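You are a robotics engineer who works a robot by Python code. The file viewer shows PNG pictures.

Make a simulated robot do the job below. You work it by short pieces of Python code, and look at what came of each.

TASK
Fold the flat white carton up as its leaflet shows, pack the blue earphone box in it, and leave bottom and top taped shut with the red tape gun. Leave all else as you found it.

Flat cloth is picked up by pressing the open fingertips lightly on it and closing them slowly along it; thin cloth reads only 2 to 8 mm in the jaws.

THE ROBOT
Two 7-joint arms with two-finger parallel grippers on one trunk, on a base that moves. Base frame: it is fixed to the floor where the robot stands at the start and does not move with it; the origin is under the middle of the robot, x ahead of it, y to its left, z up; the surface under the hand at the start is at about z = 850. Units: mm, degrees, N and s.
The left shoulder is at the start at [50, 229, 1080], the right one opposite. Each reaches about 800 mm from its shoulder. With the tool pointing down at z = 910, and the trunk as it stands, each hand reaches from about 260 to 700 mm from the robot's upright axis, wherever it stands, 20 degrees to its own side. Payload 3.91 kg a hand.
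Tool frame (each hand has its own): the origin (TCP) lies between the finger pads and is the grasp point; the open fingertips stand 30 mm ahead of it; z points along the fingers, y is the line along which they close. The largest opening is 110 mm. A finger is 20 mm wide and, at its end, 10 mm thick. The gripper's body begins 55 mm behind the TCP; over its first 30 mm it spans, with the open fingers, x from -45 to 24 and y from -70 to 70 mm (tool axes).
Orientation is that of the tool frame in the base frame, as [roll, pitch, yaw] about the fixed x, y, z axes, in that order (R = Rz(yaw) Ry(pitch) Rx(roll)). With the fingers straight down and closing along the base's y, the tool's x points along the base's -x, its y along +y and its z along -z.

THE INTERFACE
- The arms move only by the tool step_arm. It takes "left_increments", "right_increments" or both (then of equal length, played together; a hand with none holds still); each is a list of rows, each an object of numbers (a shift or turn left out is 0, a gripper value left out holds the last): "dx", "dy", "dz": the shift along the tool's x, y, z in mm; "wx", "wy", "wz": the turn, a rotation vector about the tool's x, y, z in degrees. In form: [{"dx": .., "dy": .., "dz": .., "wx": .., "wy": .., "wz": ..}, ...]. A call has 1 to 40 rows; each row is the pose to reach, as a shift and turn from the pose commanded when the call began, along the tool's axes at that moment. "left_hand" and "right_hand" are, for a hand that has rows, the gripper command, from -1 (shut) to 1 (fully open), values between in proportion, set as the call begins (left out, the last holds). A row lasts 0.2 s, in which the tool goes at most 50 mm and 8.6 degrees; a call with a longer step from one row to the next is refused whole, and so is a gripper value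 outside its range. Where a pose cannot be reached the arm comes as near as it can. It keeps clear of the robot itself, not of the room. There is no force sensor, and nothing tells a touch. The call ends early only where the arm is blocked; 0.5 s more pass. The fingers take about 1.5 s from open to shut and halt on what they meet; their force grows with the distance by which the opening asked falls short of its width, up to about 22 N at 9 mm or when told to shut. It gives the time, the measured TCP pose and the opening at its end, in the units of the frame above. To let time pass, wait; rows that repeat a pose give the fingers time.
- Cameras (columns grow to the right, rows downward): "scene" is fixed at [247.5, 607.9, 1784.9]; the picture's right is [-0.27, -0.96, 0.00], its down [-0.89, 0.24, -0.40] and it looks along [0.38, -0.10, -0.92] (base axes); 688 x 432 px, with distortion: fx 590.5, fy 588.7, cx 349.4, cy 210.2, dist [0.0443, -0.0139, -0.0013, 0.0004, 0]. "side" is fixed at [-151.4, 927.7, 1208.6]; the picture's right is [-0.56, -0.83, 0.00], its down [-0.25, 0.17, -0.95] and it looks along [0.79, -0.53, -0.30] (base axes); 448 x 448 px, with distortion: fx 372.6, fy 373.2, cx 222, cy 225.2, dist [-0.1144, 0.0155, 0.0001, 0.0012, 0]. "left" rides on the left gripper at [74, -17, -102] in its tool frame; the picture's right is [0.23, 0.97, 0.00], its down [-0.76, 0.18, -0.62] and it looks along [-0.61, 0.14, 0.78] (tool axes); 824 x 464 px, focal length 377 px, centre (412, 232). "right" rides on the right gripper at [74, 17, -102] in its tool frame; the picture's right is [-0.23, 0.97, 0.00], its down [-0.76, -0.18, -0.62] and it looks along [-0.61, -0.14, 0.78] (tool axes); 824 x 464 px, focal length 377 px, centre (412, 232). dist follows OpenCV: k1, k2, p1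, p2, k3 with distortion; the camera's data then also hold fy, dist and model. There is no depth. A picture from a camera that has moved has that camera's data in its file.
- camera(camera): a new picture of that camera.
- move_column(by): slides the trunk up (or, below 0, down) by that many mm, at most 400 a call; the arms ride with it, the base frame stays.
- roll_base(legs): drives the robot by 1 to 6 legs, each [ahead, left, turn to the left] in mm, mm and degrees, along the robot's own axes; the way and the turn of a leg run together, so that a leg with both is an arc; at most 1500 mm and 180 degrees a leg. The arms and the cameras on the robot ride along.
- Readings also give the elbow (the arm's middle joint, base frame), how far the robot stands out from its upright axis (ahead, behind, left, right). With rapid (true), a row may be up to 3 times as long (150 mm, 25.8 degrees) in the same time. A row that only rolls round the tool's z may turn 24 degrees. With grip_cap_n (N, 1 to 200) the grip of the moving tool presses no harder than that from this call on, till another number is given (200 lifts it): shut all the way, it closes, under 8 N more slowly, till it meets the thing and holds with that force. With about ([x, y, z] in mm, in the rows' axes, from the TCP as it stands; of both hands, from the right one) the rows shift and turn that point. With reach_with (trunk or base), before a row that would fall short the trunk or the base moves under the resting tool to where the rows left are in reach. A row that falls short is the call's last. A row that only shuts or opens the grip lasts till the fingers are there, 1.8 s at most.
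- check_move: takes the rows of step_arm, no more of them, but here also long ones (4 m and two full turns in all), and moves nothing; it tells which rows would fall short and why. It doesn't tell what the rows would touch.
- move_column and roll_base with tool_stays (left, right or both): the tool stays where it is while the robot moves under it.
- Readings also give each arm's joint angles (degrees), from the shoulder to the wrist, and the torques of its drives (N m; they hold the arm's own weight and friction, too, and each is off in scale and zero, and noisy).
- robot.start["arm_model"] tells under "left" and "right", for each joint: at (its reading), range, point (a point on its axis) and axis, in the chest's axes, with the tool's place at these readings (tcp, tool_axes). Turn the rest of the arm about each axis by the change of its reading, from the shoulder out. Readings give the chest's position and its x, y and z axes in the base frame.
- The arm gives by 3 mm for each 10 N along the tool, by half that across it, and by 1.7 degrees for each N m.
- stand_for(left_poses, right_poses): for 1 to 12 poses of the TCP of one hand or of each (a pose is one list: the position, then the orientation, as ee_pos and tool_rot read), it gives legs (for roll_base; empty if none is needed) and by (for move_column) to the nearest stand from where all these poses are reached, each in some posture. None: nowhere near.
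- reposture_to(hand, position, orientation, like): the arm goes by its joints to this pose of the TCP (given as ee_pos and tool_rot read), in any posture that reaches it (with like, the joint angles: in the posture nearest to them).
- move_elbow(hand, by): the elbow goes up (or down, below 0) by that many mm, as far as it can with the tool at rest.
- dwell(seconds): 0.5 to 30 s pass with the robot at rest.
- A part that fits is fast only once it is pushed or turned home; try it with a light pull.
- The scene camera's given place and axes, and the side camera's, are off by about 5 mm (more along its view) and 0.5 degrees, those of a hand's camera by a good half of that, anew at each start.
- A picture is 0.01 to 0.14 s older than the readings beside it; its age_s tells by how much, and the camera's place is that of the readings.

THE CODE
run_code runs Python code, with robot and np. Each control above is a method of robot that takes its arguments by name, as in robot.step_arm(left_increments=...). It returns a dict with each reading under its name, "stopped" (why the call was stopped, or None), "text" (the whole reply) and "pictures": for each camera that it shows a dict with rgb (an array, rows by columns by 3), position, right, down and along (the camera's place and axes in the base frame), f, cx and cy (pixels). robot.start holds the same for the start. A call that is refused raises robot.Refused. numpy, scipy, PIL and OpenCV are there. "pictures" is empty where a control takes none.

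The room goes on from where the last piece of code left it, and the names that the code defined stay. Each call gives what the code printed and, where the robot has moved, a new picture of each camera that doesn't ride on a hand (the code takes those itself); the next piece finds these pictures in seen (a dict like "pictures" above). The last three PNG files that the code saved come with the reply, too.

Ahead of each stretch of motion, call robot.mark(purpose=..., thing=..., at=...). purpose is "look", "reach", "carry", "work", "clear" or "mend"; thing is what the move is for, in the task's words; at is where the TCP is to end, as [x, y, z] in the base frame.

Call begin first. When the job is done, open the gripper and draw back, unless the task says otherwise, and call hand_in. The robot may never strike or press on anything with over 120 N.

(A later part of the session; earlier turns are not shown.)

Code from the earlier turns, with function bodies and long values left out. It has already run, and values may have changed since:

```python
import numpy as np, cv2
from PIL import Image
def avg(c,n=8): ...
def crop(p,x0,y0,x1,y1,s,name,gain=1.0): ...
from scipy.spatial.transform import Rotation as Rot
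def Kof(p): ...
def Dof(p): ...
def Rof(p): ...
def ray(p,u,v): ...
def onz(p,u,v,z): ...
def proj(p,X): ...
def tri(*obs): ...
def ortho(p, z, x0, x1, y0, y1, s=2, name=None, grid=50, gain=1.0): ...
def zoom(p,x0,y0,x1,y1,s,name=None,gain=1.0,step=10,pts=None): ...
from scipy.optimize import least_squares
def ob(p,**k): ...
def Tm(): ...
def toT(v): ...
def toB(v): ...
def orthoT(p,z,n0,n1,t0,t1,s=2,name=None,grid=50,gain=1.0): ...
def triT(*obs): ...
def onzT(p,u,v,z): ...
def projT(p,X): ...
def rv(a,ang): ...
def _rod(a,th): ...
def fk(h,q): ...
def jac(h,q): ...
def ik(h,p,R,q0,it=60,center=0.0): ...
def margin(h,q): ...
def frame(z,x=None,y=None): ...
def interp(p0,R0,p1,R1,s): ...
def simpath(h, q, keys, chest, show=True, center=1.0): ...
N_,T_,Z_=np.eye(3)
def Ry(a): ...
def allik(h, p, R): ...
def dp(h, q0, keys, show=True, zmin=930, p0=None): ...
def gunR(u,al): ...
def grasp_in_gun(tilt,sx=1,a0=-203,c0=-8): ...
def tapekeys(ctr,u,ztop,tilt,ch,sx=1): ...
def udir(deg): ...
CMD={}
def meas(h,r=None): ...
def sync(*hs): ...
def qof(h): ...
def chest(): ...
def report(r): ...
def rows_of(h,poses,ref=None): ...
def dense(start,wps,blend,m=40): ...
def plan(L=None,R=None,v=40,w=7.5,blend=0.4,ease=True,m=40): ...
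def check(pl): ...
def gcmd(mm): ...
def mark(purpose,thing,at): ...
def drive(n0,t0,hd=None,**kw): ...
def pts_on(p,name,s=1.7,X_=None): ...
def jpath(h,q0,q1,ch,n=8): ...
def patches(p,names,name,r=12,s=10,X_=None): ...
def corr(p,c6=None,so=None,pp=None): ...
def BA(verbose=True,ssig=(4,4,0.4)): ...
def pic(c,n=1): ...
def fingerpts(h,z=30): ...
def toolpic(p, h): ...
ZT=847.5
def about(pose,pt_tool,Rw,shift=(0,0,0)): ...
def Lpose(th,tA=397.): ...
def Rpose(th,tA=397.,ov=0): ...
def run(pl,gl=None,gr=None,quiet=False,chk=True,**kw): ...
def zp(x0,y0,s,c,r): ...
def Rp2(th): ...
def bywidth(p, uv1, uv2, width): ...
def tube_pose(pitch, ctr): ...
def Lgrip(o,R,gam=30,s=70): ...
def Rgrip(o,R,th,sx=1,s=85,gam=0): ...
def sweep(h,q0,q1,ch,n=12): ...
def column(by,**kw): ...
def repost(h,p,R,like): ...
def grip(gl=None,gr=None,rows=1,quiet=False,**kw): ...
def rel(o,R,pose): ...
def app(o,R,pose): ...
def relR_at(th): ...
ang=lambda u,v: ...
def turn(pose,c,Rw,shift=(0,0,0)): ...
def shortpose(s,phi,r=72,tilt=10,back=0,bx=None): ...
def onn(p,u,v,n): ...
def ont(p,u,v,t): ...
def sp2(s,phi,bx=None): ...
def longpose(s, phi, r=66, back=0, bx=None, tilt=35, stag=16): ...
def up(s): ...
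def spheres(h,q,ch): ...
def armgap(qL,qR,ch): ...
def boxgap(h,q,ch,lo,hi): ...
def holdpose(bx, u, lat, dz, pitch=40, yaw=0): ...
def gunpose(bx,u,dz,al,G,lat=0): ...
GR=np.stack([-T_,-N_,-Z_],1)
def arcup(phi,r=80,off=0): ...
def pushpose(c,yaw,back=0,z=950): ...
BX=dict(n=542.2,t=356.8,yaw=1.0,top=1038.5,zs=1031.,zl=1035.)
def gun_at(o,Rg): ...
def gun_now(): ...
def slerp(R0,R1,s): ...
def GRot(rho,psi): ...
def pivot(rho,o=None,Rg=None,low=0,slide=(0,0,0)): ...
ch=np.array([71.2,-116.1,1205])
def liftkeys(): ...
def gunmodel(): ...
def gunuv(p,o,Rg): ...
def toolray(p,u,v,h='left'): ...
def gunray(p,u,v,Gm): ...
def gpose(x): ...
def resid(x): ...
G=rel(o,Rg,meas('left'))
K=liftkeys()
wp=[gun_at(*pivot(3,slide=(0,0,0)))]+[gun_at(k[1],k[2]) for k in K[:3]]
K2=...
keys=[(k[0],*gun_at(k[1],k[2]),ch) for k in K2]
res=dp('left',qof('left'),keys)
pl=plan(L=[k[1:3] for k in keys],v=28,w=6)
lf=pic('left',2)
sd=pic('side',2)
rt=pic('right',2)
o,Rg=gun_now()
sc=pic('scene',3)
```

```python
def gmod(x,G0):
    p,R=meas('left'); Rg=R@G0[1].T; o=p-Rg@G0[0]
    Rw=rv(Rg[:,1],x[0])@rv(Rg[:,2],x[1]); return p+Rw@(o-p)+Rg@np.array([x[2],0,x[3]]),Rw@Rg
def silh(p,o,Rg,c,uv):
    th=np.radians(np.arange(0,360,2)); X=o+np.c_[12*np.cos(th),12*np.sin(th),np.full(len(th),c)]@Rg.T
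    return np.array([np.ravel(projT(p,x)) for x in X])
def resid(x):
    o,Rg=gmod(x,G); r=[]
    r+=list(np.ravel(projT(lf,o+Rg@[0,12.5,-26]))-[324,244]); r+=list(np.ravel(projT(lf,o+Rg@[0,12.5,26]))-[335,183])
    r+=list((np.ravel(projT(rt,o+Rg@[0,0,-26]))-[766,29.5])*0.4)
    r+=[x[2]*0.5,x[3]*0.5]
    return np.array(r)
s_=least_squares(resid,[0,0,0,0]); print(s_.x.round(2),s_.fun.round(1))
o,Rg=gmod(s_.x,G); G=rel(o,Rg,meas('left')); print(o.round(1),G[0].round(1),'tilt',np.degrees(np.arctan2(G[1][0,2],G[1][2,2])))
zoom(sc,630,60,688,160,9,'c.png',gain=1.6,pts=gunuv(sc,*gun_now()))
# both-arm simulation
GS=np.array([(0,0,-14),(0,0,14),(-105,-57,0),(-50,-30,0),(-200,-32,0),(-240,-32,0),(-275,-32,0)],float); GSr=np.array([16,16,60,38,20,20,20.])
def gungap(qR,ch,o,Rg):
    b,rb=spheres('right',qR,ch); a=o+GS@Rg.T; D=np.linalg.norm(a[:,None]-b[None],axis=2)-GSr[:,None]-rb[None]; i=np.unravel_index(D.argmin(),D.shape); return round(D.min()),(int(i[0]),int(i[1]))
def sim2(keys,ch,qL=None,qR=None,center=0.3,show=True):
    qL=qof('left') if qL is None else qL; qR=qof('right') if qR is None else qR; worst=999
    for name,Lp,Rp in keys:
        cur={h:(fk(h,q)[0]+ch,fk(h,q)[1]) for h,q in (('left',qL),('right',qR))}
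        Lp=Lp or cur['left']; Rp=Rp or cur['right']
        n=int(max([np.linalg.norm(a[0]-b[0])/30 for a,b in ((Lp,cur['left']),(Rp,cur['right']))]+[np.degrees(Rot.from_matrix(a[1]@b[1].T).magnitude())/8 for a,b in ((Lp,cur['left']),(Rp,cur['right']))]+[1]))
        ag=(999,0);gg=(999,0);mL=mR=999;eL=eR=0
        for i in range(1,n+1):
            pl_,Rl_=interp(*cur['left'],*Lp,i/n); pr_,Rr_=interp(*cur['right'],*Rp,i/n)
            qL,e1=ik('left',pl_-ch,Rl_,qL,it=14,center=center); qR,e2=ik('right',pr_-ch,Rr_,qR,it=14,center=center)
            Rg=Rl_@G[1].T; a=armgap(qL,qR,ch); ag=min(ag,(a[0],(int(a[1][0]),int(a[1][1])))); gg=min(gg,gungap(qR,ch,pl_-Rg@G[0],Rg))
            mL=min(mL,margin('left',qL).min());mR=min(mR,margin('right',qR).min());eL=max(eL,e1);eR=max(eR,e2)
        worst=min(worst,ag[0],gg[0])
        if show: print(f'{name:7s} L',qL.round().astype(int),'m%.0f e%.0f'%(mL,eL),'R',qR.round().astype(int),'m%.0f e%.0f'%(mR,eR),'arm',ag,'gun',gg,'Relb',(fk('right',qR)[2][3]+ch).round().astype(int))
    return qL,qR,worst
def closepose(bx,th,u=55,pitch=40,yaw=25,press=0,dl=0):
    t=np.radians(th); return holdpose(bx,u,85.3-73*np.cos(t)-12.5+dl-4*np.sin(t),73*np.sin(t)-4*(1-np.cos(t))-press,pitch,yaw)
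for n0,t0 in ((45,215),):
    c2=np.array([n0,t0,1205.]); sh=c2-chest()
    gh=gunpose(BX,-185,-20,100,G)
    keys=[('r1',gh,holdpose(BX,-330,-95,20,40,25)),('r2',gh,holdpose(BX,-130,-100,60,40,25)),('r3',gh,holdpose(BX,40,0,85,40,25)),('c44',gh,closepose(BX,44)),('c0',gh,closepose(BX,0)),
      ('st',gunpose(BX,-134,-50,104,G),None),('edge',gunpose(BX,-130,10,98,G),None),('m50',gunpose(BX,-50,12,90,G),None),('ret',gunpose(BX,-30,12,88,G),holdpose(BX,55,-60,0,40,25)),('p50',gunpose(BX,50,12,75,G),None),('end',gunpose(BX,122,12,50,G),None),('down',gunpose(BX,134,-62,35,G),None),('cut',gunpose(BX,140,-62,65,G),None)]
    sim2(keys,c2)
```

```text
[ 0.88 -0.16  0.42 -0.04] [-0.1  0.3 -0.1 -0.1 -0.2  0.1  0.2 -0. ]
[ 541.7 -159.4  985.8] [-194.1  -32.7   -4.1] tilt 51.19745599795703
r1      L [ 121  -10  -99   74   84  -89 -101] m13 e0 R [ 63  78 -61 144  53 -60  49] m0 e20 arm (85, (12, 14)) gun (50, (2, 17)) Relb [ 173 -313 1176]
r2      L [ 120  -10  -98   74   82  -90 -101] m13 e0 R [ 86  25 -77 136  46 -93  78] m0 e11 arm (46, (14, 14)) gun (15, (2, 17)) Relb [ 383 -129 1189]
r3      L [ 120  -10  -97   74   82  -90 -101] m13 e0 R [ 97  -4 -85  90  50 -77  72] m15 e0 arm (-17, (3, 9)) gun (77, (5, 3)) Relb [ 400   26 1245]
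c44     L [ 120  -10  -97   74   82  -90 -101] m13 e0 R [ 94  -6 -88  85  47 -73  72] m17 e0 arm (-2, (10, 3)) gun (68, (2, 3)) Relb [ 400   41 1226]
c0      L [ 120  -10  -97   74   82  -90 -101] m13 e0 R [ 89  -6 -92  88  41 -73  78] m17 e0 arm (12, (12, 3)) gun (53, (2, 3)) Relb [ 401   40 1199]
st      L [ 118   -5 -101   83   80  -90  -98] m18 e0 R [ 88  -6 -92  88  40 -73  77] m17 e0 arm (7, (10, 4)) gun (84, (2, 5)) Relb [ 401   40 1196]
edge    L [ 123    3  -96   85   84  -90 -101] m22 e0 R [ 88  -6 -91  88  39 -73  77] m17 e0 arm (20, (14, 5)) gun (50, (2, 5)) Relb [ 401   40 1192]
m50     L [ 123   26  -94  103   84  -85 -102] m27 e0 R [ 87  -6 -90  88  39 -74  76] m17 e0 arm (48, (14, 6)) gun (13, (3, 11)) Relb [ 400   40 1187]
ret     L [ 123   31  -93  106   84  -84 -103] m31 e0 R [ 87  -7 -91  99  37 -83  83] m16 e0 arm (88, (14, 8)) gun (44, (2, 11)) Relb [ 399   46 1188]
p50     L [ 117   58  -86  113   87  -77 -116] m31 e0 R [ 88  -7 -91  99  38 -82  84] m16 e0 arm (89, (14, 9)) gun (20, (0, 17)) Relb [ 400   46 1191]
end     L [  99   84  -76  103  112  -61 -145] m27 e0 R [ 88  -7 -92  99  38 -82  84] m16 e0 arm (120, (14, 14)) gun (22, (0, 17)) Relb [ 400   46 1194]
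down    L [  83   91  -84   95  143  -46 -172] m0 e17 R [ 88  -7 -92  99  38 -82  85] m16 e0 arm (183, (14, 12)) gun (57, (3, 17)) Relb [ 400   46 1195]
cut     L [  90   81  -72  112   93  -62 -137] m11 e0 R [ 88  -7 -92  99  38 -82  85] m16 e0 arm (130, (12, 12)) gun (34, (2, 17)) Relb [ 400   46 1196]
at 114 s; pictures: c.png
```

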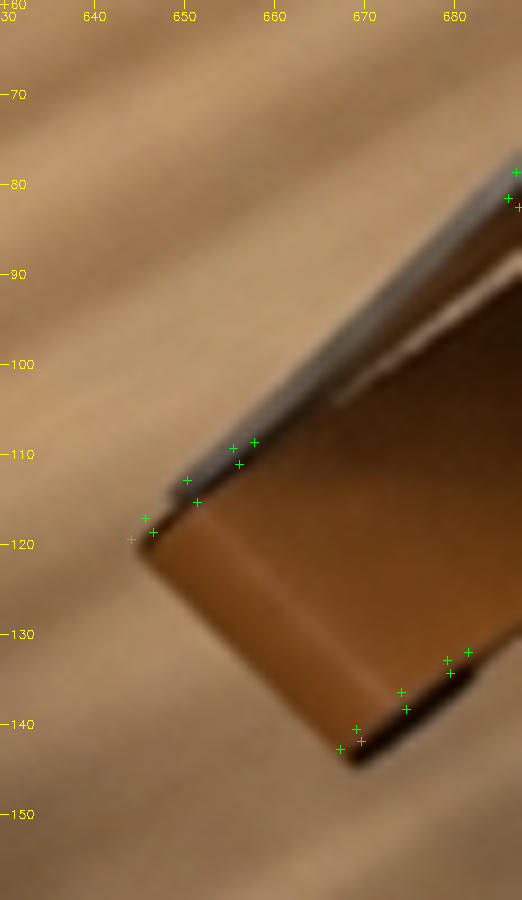

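```python
for n0,t0,pit,yw in ((20,215,32,25),(20,180,32,25),(20,250,32,25)):
    c2=np.array([n0,t0,1205.]); print(n0,t0,pit,yw)
    gh=gunpose(BX,-180,25,100,G)
    hp=lambda u,lat,dz: holdpose(BX,u,lat,dz,pit,yw)
    keys=[('r1',gunpose(BX,-185,-10,100,G),hp(-340,-70,5)),('r2',gh,hp(-170,-72,30)),('r3',gh,hp(-40,-62,78)),('r4',gh,hp(45,5,75)),('c44',gh,closepose(BX,44,55,pit,yw)),('c0',gh,closepose(BX,0,55,pit,yw)),
      ('st',gunpose(BX,-134,-50,104,G),None),('edge',gunpose(BX,-130,10,98,G),None),('m50',gunpose(BX,-50,12,90,G),None),('ret',gunpose(BX,-30,12,88,G),hp(55,-60,0)),('p50',gunpose(BX,50,12,75,G),None),('end',gunpose(BX,122,12,50,G),None),('down',gunpose(BX,134,-55,38,G),None),('cut',gunpose(BX,140,-55,65,G),None)]
    sim2(keys,c2,center=1.0)
```

```text
20 215 32 25
r1      L [ 119  -11  -97   67   81  -89 -107] m12 e0 R [ 56  77 -62 139  40 -46  50] m5 e0 arm (100, (12, 14)) gun (53, (2, 17)) Relb [ 146 -312 1164]
r2      L [ 122  -11  -95   64   83  -91 -110] m12 e0 R [ 67  36 -71 135  28 -82  64] m4 e0 arm (92, (14, 14)) gun (27, (2, 17)) Relb [ 313 -183 1111]
r3      L [ 122  -11  -95   64   83  -91 -110] m12 e0 R [ 89  11 -82 117  36 -85  78] m12 e0 arm (46, (5, 9)) gun (44, (2, 11)) Relb [ 378  -56 1202]
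r4      L [ 122  -11  -95   64   83  -91 -110] m12 e0 R [ 92  -3 -86  90  37 -73  74] m20 e0 arm (25, (3, 9)) gun (69, (2, 3)) Relb [ 378   23 1216]
c44     L [ 122  -11  -95   64   83  -91 -110] m12 e0 R [ 89  -5 -87  85  34 -70  73] m18 e0 arm (50, (3, 9)) gun (62, (2, 3)) Relb [ 377   33 1198]
c0      L [ 122  -11  -95   64   83  -91 -110] m12 e0 R [ 82  -5 -90  88  26 -71  77] m18 e0 arm (85, (14, 3)) gun (60, (2, 3)) Relb [ 374   32 1162]
st      L [ 116   -5 -101   78   78  -89 -103] m15 e0 R [ 79  -5 -87  88  24 -72  74] m18 e0 arm (43, (14, 5)) gun (73, (2, 5)) Relb [ 372   32 1148]
edge    L [ 122    2  -96   79   83  -89 -106] m21 e0 R [ 78  -5 -86  88  23 -73  73] m18 e0 arm (66, (14, 5)) gun (70, (2, 5)) Relb [ 371   33 1142]
m50     L [ 121   24  -94   97   82  -85 -105] m28 e0 R [ 77  -5 -85  88  23 -73  72] m18 e0 arm (87, (14, 9)) gun (15, (3, 11)) Relb [ 370   33 1137]
ret     L [ 120   30  -92  100   82  -84 -107] m31 e0 R [ 76  -6 -87  99  21 -83  78] m17 e0 arm (120, (14, 9)) gun (53, (2, 11)) Relb [ 368   36 1133]
p50     L [ 112   55  -82  107   85  -77 -118] m33 e0 R [ 78  -6 -88  99  22 -82  79] m17 e0 arm (117, (14, 9)) gun (22, (0, 17)) Relb [ 370   36 1140]
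end     L [  87   79  -62   98  109  -63 -145] m27 e0 R [ 78  -6 -88  99  22 -82  79] m17 e0 arm (132, (14, 14)) gun (24, (0, 17)) Relb [ 370   36 1142]
down    L [  54   85  -48   92  131  -50 -168] m4 e0 R [ 78  -6 -88  99  22 -82  79] m17 e0 arm (194, (14, 12)) gun (60, (3, 17)) Relb [ 370   36 1143]
cut     L [  67   72  -43  107   87  -71 -138] m17 e0 R [ 78  -6 -88  99  22 -82  79] m17 e0 arm (146, (14, 12)) gun (40, (2, 17)) Relb [ 370   36 1143]
20 180 32 25
r1      L [ 120   -4  -98   75   82  -89 -105] m18 e0 R [ 57  69 -63 140  36 -54  54] m4 e0 arm (100, (12, 14)) gun (53, (2, 17)) Relb [ 182 -332 1143]
r2      L [ 123   -4  -96   72   84  -91 -109] m19 e0 R [ 70  29 -74 132  26 -84  68] m4 e0 arm (92, (14, 14)) gun (27, (2, 17)) Relb [ 336 -183 1116]
r3      L [ 123   -4  -96   72   84  -91 -109] m19 e0 R [ 91   5 -84 111  36 -84  80] m17 e0 arm (52, (5, 9)) gun (44, (2, 11)) Relb [ 381  -56 1211]
r4      L [ 123   -4  -96   72   84  -91 -109] m19 e0 R [ 93 -10 -87  82  38 -71  74] m13 e0 arm (32, (3, 9)) gun (76, (2, 3)) Relb [ 372   23 1220]
c44     L [ 123   -4  -96   72   84  -91 -109] m19 e0 R [ 89 -12 -88  77  34 -69  73] m11 e0 arm (57, (3, 9)) gun (69, (2, 3)) Relb [ 370   33 1201]
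c0      L [ 123   -4  -96   72   84  -91 -109] m19 e0 R [ 82 -11 -90  80  27 -70  76] m12 e0 arm (87, (14, 3)) gun (67, (2, 3)) Relb [ 367   32 1165]
st      L [ 117    1 -102   85   78  -88 -102] m22 e0 R [ 79 -11 -87  80  24 -71  74] m12 e0 arm (47, (14, 5)) gun (78, (2, 5)) Relb [ 365   32 1151]
edge    L [ 122    8  -97   86   83  -88 -106] m27 e0 R [ 78 -12 -86  80  23 -71  72] m11 e0 arm (67, (14, 5)) gun (73, (2, 6)) Relb [ 364   33 1146]
m50     L [ 121   30  -93  101   82  -85 -108] m28 e0 R [ 78 -12 -85  80  23 -72  72] m11 e0 arm (87, (14, 9)) gun (15, (3, 11)) Relb [ 363   33 1143]
ret     L [ 120   36  -92  103   82  -84 -110] m31 e0 R [ 77 -12 -87  91  21 -81  78] m11 e0 arm (120, (14, 9)) gun (53, (2, 11)) Relb [ 362   35 1139]
p50     L [ 111   60  -81  107   86  -77 -124] m33 e0 R [ 78 -12 -88  91  22 -81  79] m11 e0 arm (117, (14, 9)) gun (22, (0, 17)) Relb [ 363   35 1143]
end     L [  85   80  -60   92  112  -66 -152] m20 e0 R [ 78 -12 -88  91  22 -81  79] m11 e0 arm (132, (14, 14)) gun (24, (0, 17)) Relb [ 363   35 1144]
down    L [  48   84  -41   85  133  -55 -172] m0 e3 R [ 78 -12 -88  91  22 -81  79] m11 e0 arm (181, (0, 9)) gun (60, (3, 17)) Relb [ 363   35 1144]
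cut     L [  59   73  -34  103   89  -73 -145] m11 e0 R [ 78 -12 -88  91  22 -81  79] m11 e0 arm (146, (14, 12)) gun (40, (2, 17)) Relb [ 363   35 1144]
20 250 32 25
r1      L [ 118  -19  -96   56   80  -90 -109] m4 e0 R [ 55  85 -63 137  46 -38  45] m7 e0 arm (100, (12, 14)) gun (53, (2, 17)) Relb [ 113 -286 1186]
r2      L [ 120  -19  -94   53   81  -92 -113] m4 e0 R [ 65  44 -67 138  31 -77  61] m3 e0 arm (92, (14, 14)) gun (27, (2, 17)) Relb [ 286 -182 1111]
r3      L [ 120  -19  -94   53   81  -92 -113] m4 e0 R [ 86  18 -80 122  36 -85  75] m9 e0 arm (36, (5, 9)) gun (44, (2, 11)) Relb [ 371  -55 1190]
r4      L [ 120  -19  -94   53   81  -92 -113] m4 e0 R [ 91   3 -85  96  37 -74  73] m26 e0 arm (17, (3, 9)) gun (65, (2, 3)) Relb [ 381   23 1210]
c44     L [ 120  -19  -94   53   81  -92 -113] m4 e0 R [ 88   1 -86  92  34 -71  73] m24 e0 arm (42, (3, 9)) gun (58, (2, 3)) Relb [ 380   33 1193]
c0      L [ 120  -19  -94   53   81  -92 -113] m4 e0 R [ 81   2 -89  95  26 -72  76] m25 e0 arm (80, (3, 9)) gun (58, (2, 3)) Relb [ 377   32 1157]
st      L [ 114  -12  -99   69   77  -90 -104] m8 e0 R [ 79   2 -86  95  24 -73  74] m25 e0 arm (43, (14, 5)) gun (70, (2, 3)) Relb [ 375   32 1144]
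edge    L [ 121   -5  -95   72   82  -90 -106] m15 e0 R [ 77   1 -85  95  23 -74  72] m24 e0 arm (66, (14, 5)) gun (68, (2, 5)) Relb [ 373   33 1137]
m50     L [ 121   18  -94   93   82  -85 -103] m26 e0 R [ 76   1 -84  95  23 -74  71] m24 e0 arm (87, (14, 9)) gun (15, (3, 11)) Relb [ 372   33 1132]
ret     L [ 120   24  -93   97   82  -84 -104] m31 e0 R [ 75   1 -86 106  20 -84  77] m24 e0 arm (120, (14, 9)) gun (53, (2, 11)) Relb [ 371   37 1128]
p50     L [ 113   50  -84  107   84  -78 -113] m33 e0 R [ 77   1 -87 106  21 -83  79] m24 e0 arm (117, (14, 9)) gun (22, (0, 17)) Relb [ 373   37 1136]
end     L [  89   77  -64  102  105  -61 -138] m34 e0 R [ 78   1 -88 106  22 -83  79] m24 e0 arm (132, (14, 14)) gun (24, (0, 17)) Relb [ 373   37 1140]
down    L [  57   84  -52   98  126  -45 -161] m11 e0 R [ 78   1 -88 106  22 -83  79] m24 e0 arm (194, (14, 12)) gun (60, (3, 17)) Relb [ 373   37 1140]
cut     L [  73   70  -50  110   84  -70 -132] m25 e0 R [ 78   1 -88 106  22 -83  79] m24 e0 arm (146, (14, 12)) gun (40, (2, 17)) Relb [ 374   37 1141]
at 114 s; pictures: none, as the robot has not moved
```

```python
mark('carry','red tape gun',CMD['left'][0]+[-51,331,0])
r=drive(20,215); sync(); report(r)
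lf=pic('left',2); sc=pic('scene',3); sd=pic('side',3); rt=pic('right',2)
o,Rg=gun_now(); print(o.round(1),Rg.round(3))
Image.fromarray(np.clip(lf['rgb']*1.2,0,255).astype(np.uint8)).save('a.png')
zoom(sc,400,150,640,350,5,'b.png',gain=1.5,pts=gunuv(sc,o,Rg),step=20)
Image.fromarray(np.clip(rt['rgb']*1.2,0,255).astype(np.uint8)).save('c.png')
```

```text
l [ 490.4  107.  1173.1] z [ 0.61  0.1  -0.78] gap 21.9 dev [0. 0. 0.] 0.0 deg 
   q [121, -6, -100, 85, 84, -86, -93] tq [14.77, 4.22, 5.63, -2.31, -0.9, -0.04, 0.07] elb [ 335.  381. 1355.]
r [ 449.   -36.3 1052.5] z [ 0.7   0.3  -0.65] gap 49.8 dev [0. 0. 0.] 0.0 deg 
   q [59, 82, -64, 138, 51, -49, 44] tq [6.04, 3.74, 5.51, -0.19, -0.55, 0.59, 0.22] elb [ 125. -326. 1182.]
chest [  20.9  209.4 1205.2] base [-46.6, 202.9, 16.7] t 117.5
[491.6 166.1 985.2] [[-0.016  0.009  1.   ]
 [ 0.137  0.991 -0.006]
 [-0.99   0.137 -0.017]]
at 117 s; pictures: scene, side, a.png, b.png, c.png
```

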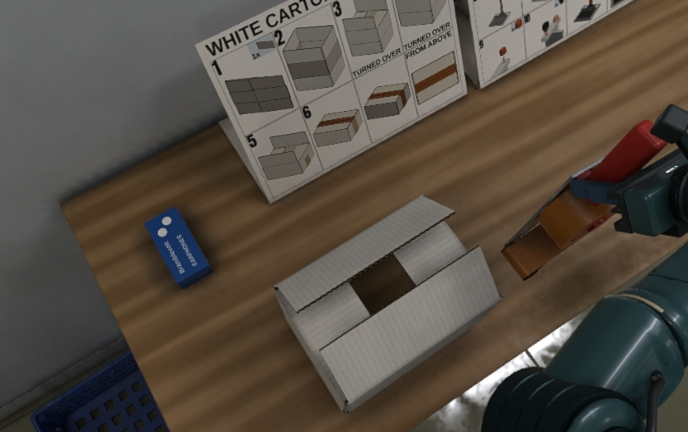

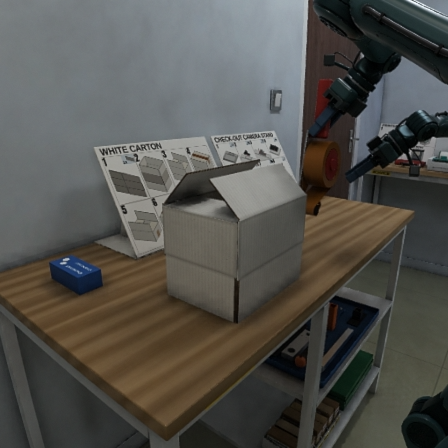

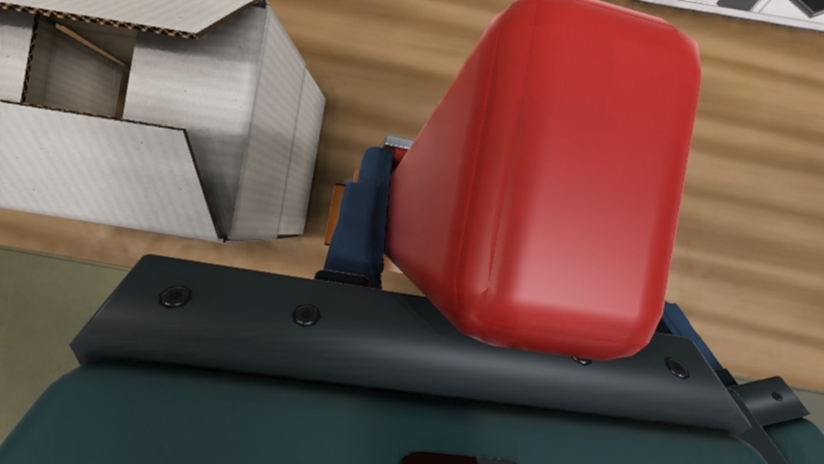

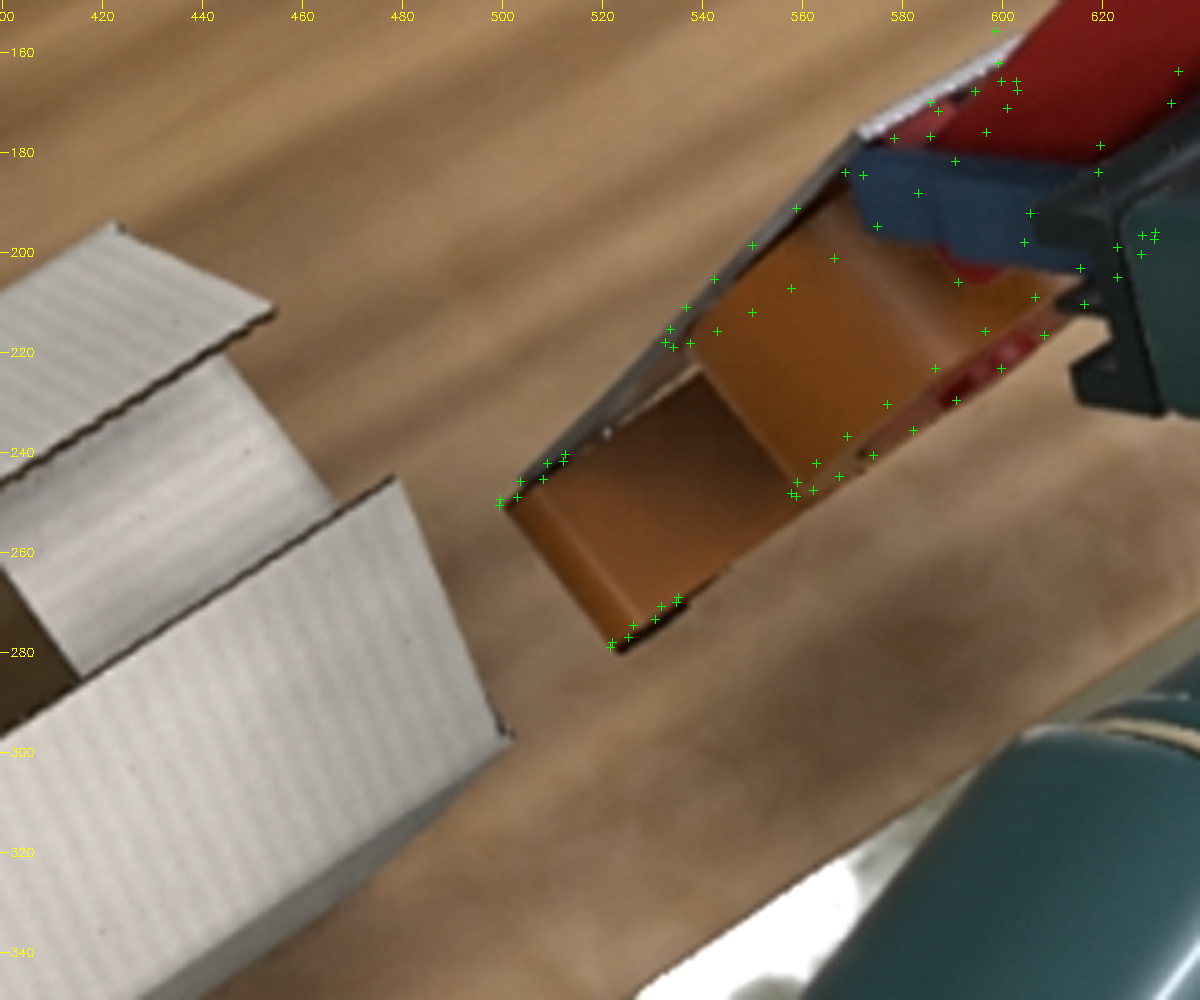

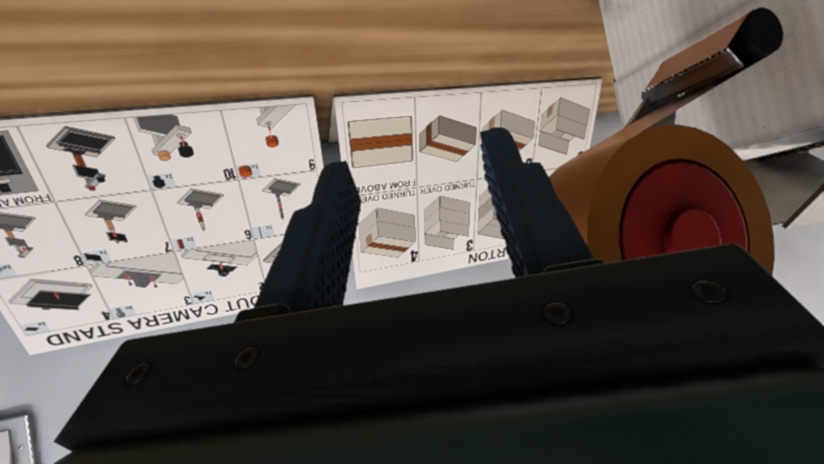

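```python
def boxpts(bx,zs=None):
    Rb=rv(Z_,bx['yaw']); P=[]
    for z in zs or (bx['zl'],bx['zl']-104,ZT):
        for a_ in (-88.6,88.6):
            for b_ in (-123,123): P.append(np.array([bx['n'],bx['t'],z])+Rb@np.array([a_,b_,0]))
    return np.array(P)
def uvs(p,P): return np.array([np.ravel(projT(p,x)) for x in P])
zoom(lf,120,0,380,260,4,'a.png',gain=1.3,pts=uvs(lf,boxpts(BX)),step=20)
zoom(sc,260,180,520,420,4,'b.png',gain=1.3,pts=uvs(sc,boxpts(BX)),step=20)
zoom(sd,150,140,330,330,5,'c.png',gain=1.3,pts=uvs(sd,boxpts(BX)),step=20)
print(triT((lf,184.5,129),(sc,478.5,245.3)),triT((lf,197,38),(sc,454,212.3)))
print(triT((lf,223,240),(sc,501,297)),triT((lf,266,2),(sc,423.5,195)))
```

```text
(array([ 521.8,  241. , 1093.2]), [1.2, 1.2]) (array([ 572.1,  241.1, 1096. ]), [0.4, 0.4])
(array([ 459.3,  237.7, 1035.7]), [1.3, 1.3]) (array([ 630.5,  237. , 1034.9]), [0.6, 0.6])
at 117 s; pictures: a.png, b.png, c.png
```

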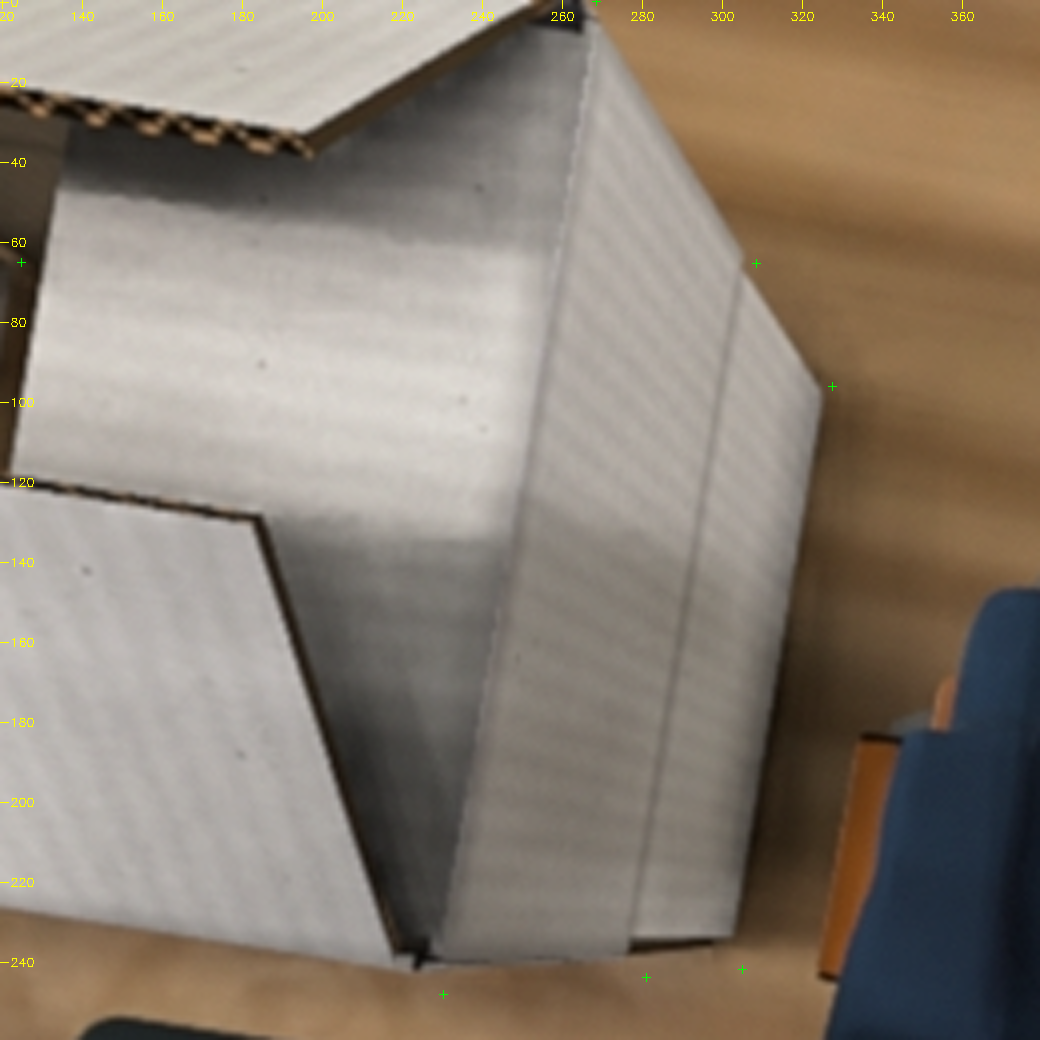

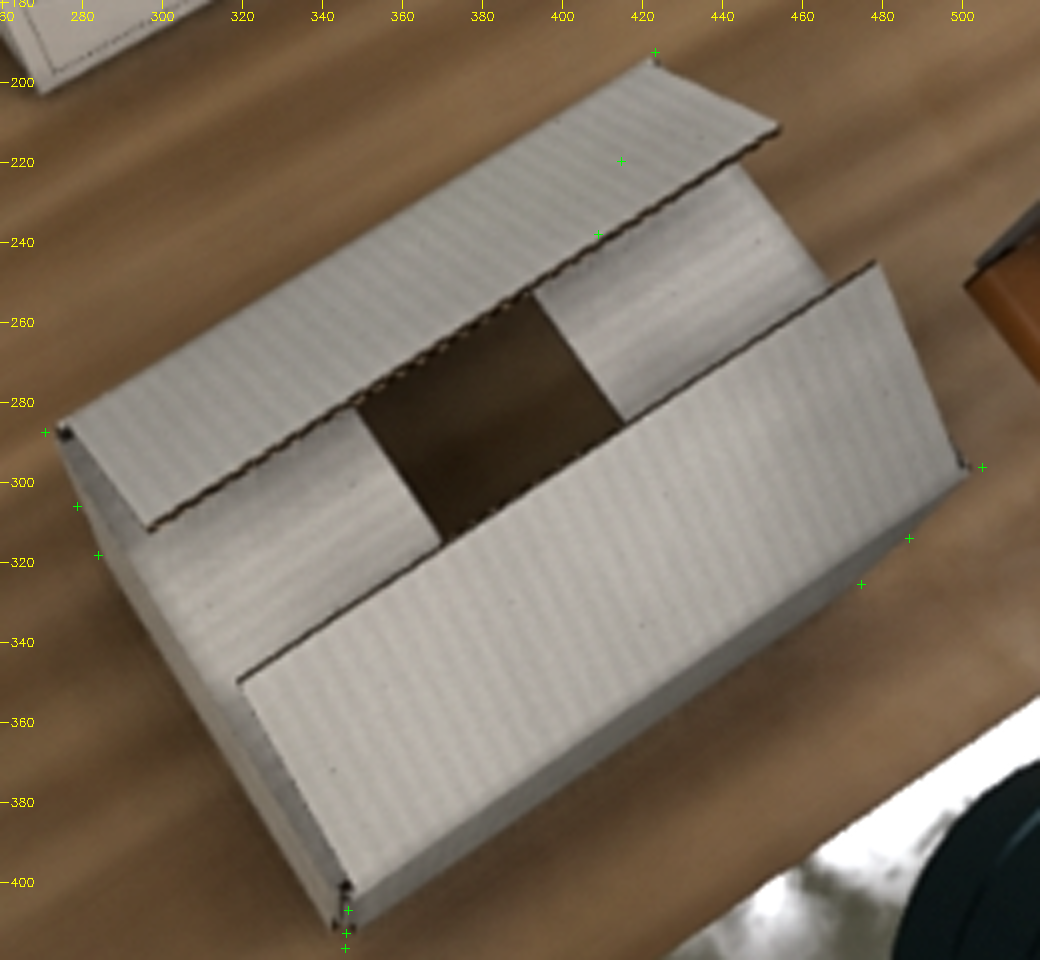

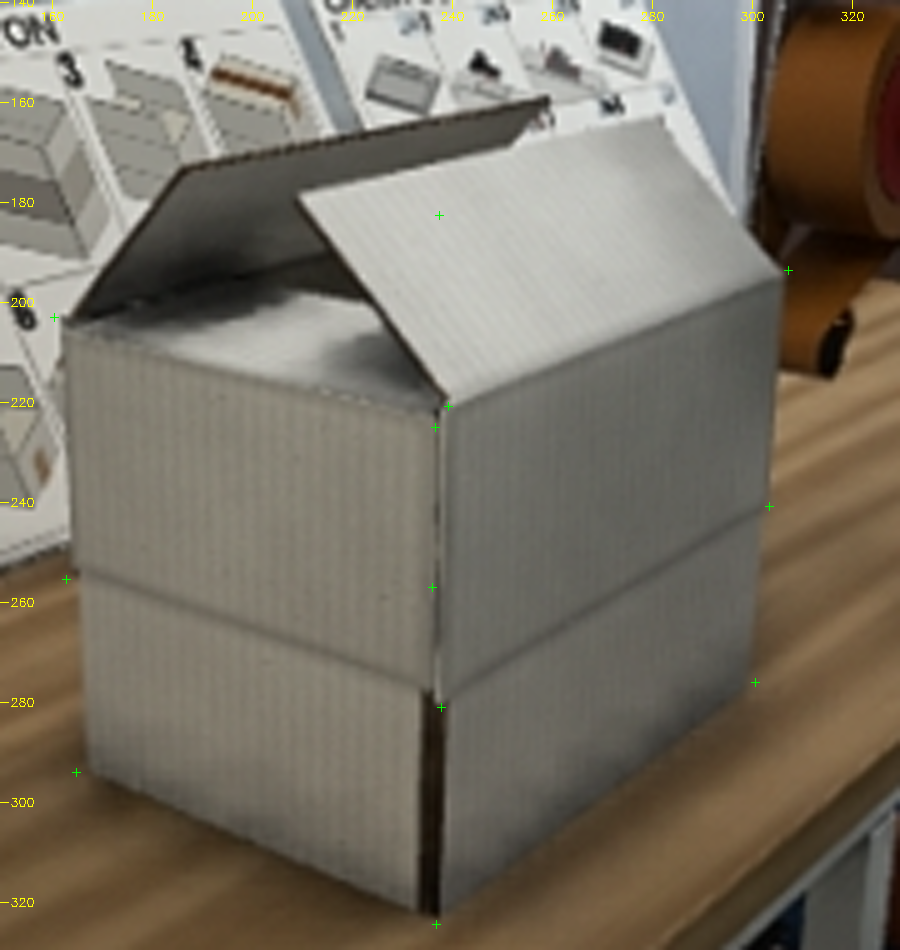

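```python
BX.update(n=543.0,t=357.3)
c2=chest(); pit,yw=32,36
gh=gunpose(BX,-180,20,100,G)
hp=lambda u,lat,dz,y=yw: holdpose(BX,u,lat,dz,pit,y)
keysA=[('r1',gunpose(BX,-187,-22,99,G),holdpose(BX,-340,-82,5,37,25)),('r2',gunpose(BX,-183,10,100,G),hp(-170,-78,35,30)),('r3',gh,hp(-30,-62,80,34)),('r4',gh,hp(52,-8,82)),('c44',gh,hp(56,-3,50)),('c0',gh,hp(56,-3,0))]
keysB=[('st',gunpose(BX,-134,-50,104,G),None),('edge',gunpose(BX,-130,10,98,G),None),('m70',gunpose(BX,-68,12,90,G),None),('ret',gunpose(BX,-55,12,88,G),hp(45,-62,0)),('p50',gunpose(BX,50,12,75,G),None),('end',gunpose(BX,122,12,50,G),None),('down',gunpose(BX,134,-55,38,G),None),('cut',gunpose(BX,140,-55,65,G),None)]
sim2(keysA+keysB,c2,center=1.0)
pl=plan(L=[k[1] for k in keysA[:5]],R=[k[2] for k in keysA[:5]],v=38,w=7); check(pl)
# exact gaps of right fingers to the gun's near face along the path
for Lp,Rp in zip(pl['left'],pl['right']):
    Rg=Lp[1]@G[1].T; o=Lp[0]-Rg@G[0]
    tips=np.array([Rp[0]+Rp[1]@np.array(v,float) for v in ((10,-65,30),(-10,-65,30),(10,65,30),(-10,65,30),(-45,-70,-55))])
    print(o.round(0),'tips',tips[1].round(0),tips[3].round(0))
```

```text
r1      L [ 118   -9  -98   70   80  -88 -104] m14 e0 R [ 59  75 -62 140  47 -54  47] m4 e0 arm (95, (12, 14)) gun (53, (2, 17)) Relb [ 158 -315 1163]
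r2      L [ 121  -10  -96   66   82  -91 -108] m13 e0 R [ 69  38 -70 136  32 -77  61] m3 e0 arm (77, (14, 14)) gun (25, (2, 17)) Relb [ 311 -197 1118]
r3      L [ 122   -9  -96   66   83  -91 -109] m13 e0 R [ 86  13 -79 116  37 -78  68] m12 e0 arm (44, (5, 9)) gun (40, (2, 11)) Relb [ 377  -69 1185]
r4      L [ 122   -9  -96   66   83  -91 -109] m14 e0 R [ 89   0 -82  92  40 -66  63] m23 e0 arm (30, (3, 9)) gun (73, (2, 5)) Relb [ 381    2 1203]
c44     L [ 122   -9  -96   66   83  -91 -109] m14 e0 R [ 86  -1 -84  91  36 -64  64] m22 e0 arm (56, (3, 9)) gun (64, (2, 5)) Relb [ 380    5 1184]
c0      L [ 122   -9  -96   66   83  -91 -109] m14 e0 R [ 79  -1 -86  90  29 -62  65] m22 e0 arm (90, (14, 5)) gun (62, (2, 5)) Relb [ 375    4 1148]
st      L [ 116   -4 -101   79   78  -89 -102] m17 e0 R [ 77  -1 -84  90  28 -63  63] m22 e0 arm (40, (14, 6)) gun (66, (2, 5)) Relb [ 373    5 1137]
edge    L [ 122    3  -96   80   83  -89 -105] m22 e0 R [ 76  -1 -83  90  27 -63  62] m22 e0 arm (61, (14, 6)) gun (60, (2, 6)) Relb [ 372    6 1131]
m70     L [ 121   22  -94   96   82  -85 -105] m28 e0 R [ 75  -1 -82  90  27 -64  61] m22 e0 arm (75, (14, 9)) gun (13, (3, 11)) Relb [ 371    7 1128]
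ret     L [ 120   27  -92   99   82  -84 -105] m31 e0 R [ 74   1 -84 103  23 -73  67] m23 e0 arm (88, (14, 9)) gun (25, (3, 11)) Relb [ 369   -3 1119]
p50     L [ 112   56  -82  107   85  -77 -119] m33 e0 R [ 74   1 -84 103  23 -73  67] m24 e0 arm (107, (14, 9)) gun (24, (0, 17)) Relb [ 370   -4 1121]
end     L [  86   79  -62   97  110  -63 -146] m26 e0 R [ 74   1 -84 103  23 -73  68] m24 e0 arm (142, (14, 14)) gun (29, (0, 17)) Relb [ 370   -4 1122]
down    L [  53   85  -47   91  132  -51 -169] m3 e0 R [ 74   1 -84 103  23 -73  68] m24 e0 arm (205, (17, 17)) gun (70, (3, 17)) Relb [ 370   -4 1122]
cut     L [  66   73  -41  106   87  -71 -140] m16 e0 R [ 74   1 -84 103  23 -73  68] m24 e0 arm (164, (12, 14)) gun (49, (2, 17)) Relb [ 370   -4 1122]
check (15 rows): every row is in reach
[508. 167. 995.] tips [ 503.  -71. 1046.] [ 451.   48. 1046.]
[ 536.  170. 1012.] tips [ 506.  -39. 1057.] [ 449.   79. 1057.]
[ 545.  171. 1022.] tips [ 507.   -2. 1065.] [ 448.  114. 1066.]
[ 546.  172. 1030.] tips [ 508.   35. 1072.] [ 447.  150. 1072.]
[ 546.  173. 1037.] tips [ 509.   72. 1079.] [ 446.  185. 1079.]
[ 546.  174. 1043.] tips [ 510.  109. 1086.] [ 445.  221. 1086.]
[ 546.  174. 1048.] tips [ 513.  145. 1095.] [ 445.  256. 1095.]
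[ 546.  175. 1052.] tips [ 516.  181. 1105.] [ 447.  291. 1105.]
[ 546.  176. 1054.] tips [ 520.  216. 1116.] [ 449.  325. 1116.]
[ 546.  177. 1056.] tips [ 526.  251. 1126.] [ 452.  359. 1126.]
[ 546.  177. 1058.] tips [ 536.  286. 1134.] [ 461.  393. 1134.]
[ 546.  177. 1058.] tips [ 553.  319. 1136.] [ 477.  424. 1136.]
[ 546.  177. 1058.] tips [ 573.  350. 1135.] [ 496.  455. 1135.]
[ 546.  177. 1058.] tips [ 585.  366. 1118.] [ 506.  470. 1118.]
[ 546.  177. 1058.] tips [ 587.  368. 1105.] [ 508.  472. 1105.]
at 117 s; pictures: scene, side
```

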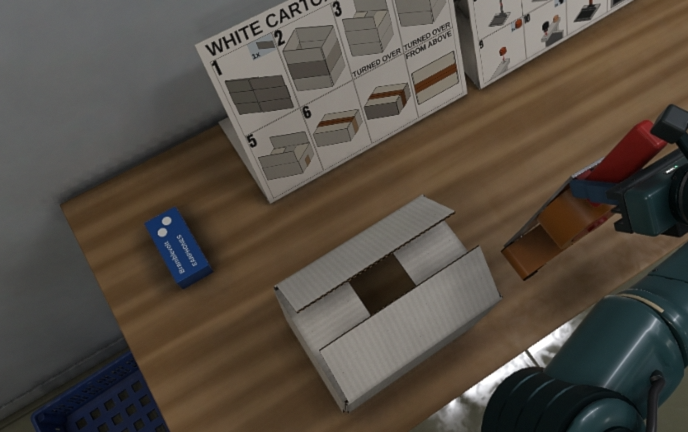

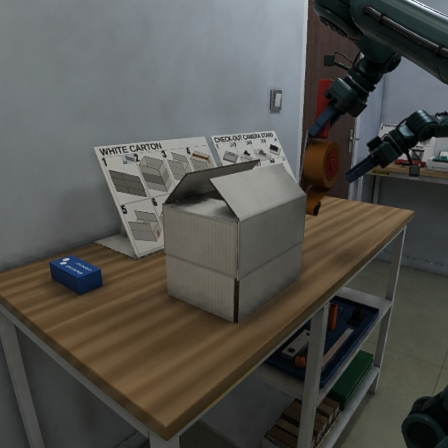

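```python
keysA=[('r1',gunpose(BX,-187,-22,99,G),holdpose(BX,-345,-84,5,38,25)),('r2',gunpose(BX,-183,10,100,G),holdpose(BX,-170,-82,35,34,29)),('r3',gh,hp(-40,-66,78,33))]
pl=plan(L=[k[1] for k in keysA],R=[k[2] for k in keysA],v=38,w=7)
fin=hp(56,-3,56)
mark('reach','white carton',fin[0])
run(pl,quiet=True)
print(armgap(qof('left'),qof('right'),chest()))
pl=plan(R=[hp(45,-14,84),fin],v=28,w=7)
run(pl,gr=110)
print(armgap(qof('left'),qof('right'),chest()))
sc=pic('scene',2); sd=pic('side',2); rt=pic('right',2); lf=pic('left',2)
zoom(sd,150,60,400,300,4,'a.png',gain=1.4,step=20)
Image.fromarray(np.clip(rt['rgb']*1.2,0,255).astype(np.uint8)).save('b.png')
Image.fromarray(np.clip(lf['rgb']*1.2,0,255).astype(np.uint8)).save('c.png')
```

```text
(50, (np.int64(6), np.int64(9)))
l [ 543.7  112.2 1243.4] z [ 0.62  0.14 -0.77] gap 21.9 dev [ 0.5  0.8 -0.6] 0.3 deg 
   q [123, -9, -98, 66, 86, -89, -109] tq [15.62, 5.29, 4.95, -2.62, -0.91, 0.13, 0.01] elb [ 324.  365. 1369.]
r [ 524.3  400.6 1119.4] z [ 0.68  0.51 -0.53] gap 110.0 dev [ 1.3 -0.6  0.5] 0.4 deg 
   q [77, -3, -74, 90, 31, -70, 54] tq [12.16, -2.05, 6.14, 1.22, -0.67, 0.56, 0.26] elb [ 374.   15. 1143.]
chest [  22.3  209.5 1207.3] base [-46.6, 203.1, 16.7] t 122.0
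(58, (np.int64(3), np.int64(9)))
at 122 s; pictures: scene, side, a.png, b.png, c.png
```

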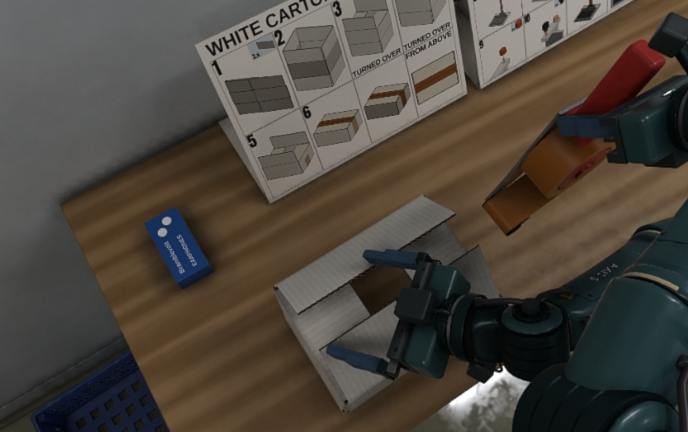

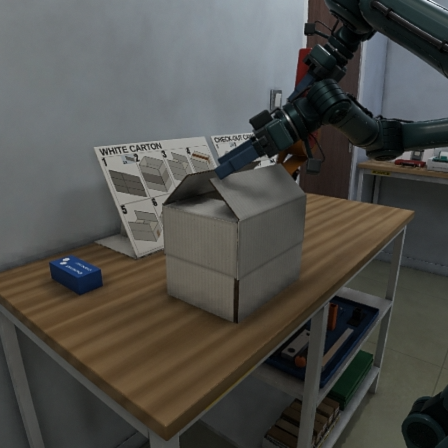

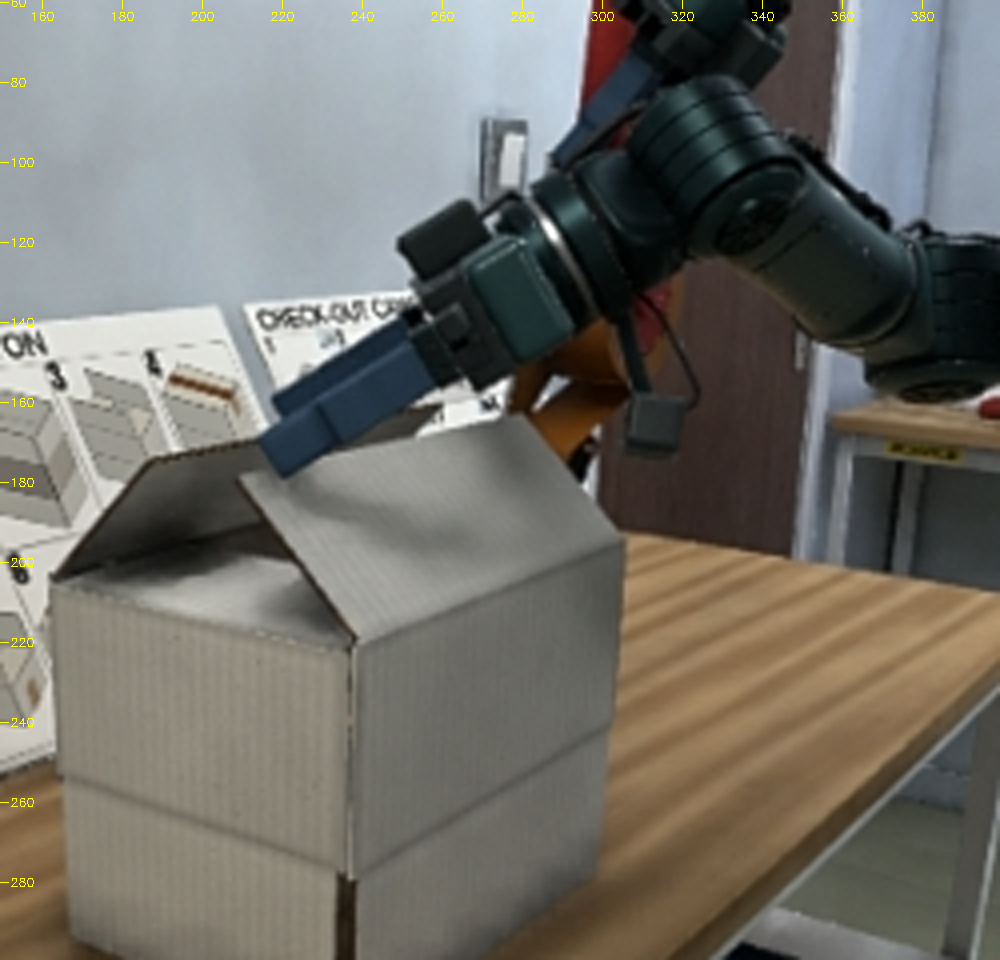

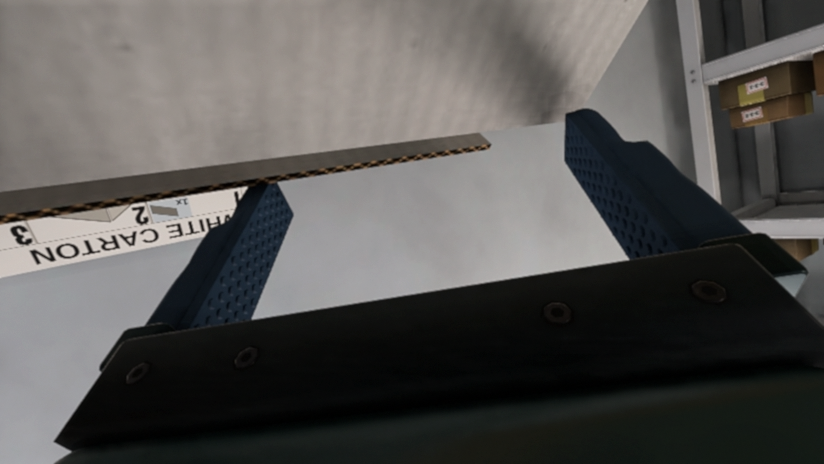

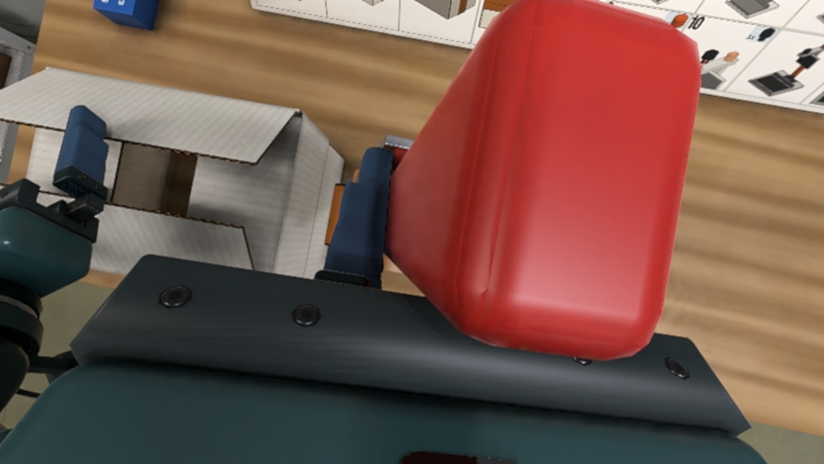

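```python
fin=hp(56,-3,-5)
mark('work','white carton',fin[0])
pl=plan(L=[gunpose(BX,-150,-50,104,G)],R=[fin],v=14,w=5); run(pl)
sc=pic('scene',2); sd=pic('side',2); rt=pic('right',2); lf=pic('left',2)
zoom(sd,150,100,350,330,4,'a.png',gain=1.4,step=20,pts=uvs(sd,boxpts(BX)))
zoom(sc,260,140,560,420,3.5,'b.png',gain=1.3,pts=uvs(sc,boxpts(BX)),step=20)
zoom(lf,0,60,400,300,3,'c.png',gain=1.2,pts=uvs(lf,boxpts(BX)),step=20)
```

```text
l [ 541.7  129.  1168. ] z [ 0.63  0.2  -0.76] gap 21.9 dev [-1.2  0.4 -1. ] 0.2 deg 
   q [119, -8, -104, 76, 82, -86, -102] tq [16.45, 4.06, 4.85, -2.72, -1.06, -0.18, 0.03] elb [ 337.  378. 1347.]
r [ 522.1  400.4 1064.4] z [ 0.68  0.51 -0.52] gap 110.0 dev [-0.8 -0.7  6.5] 0.7 deg 
   q [71, -2, -78, 90, 23, -65, 57] tq [7.41, -0.91, 2.45, -0.32, 0.62, -0.58, 0.23] elb [ 363.    8. 1109.]
chest [  20.3  209.3 1205.2] base [-46.7, 203.1, 16.7] t 123.8
at 124 s; pictures: scene, side, a.png, b.png, c.png
```

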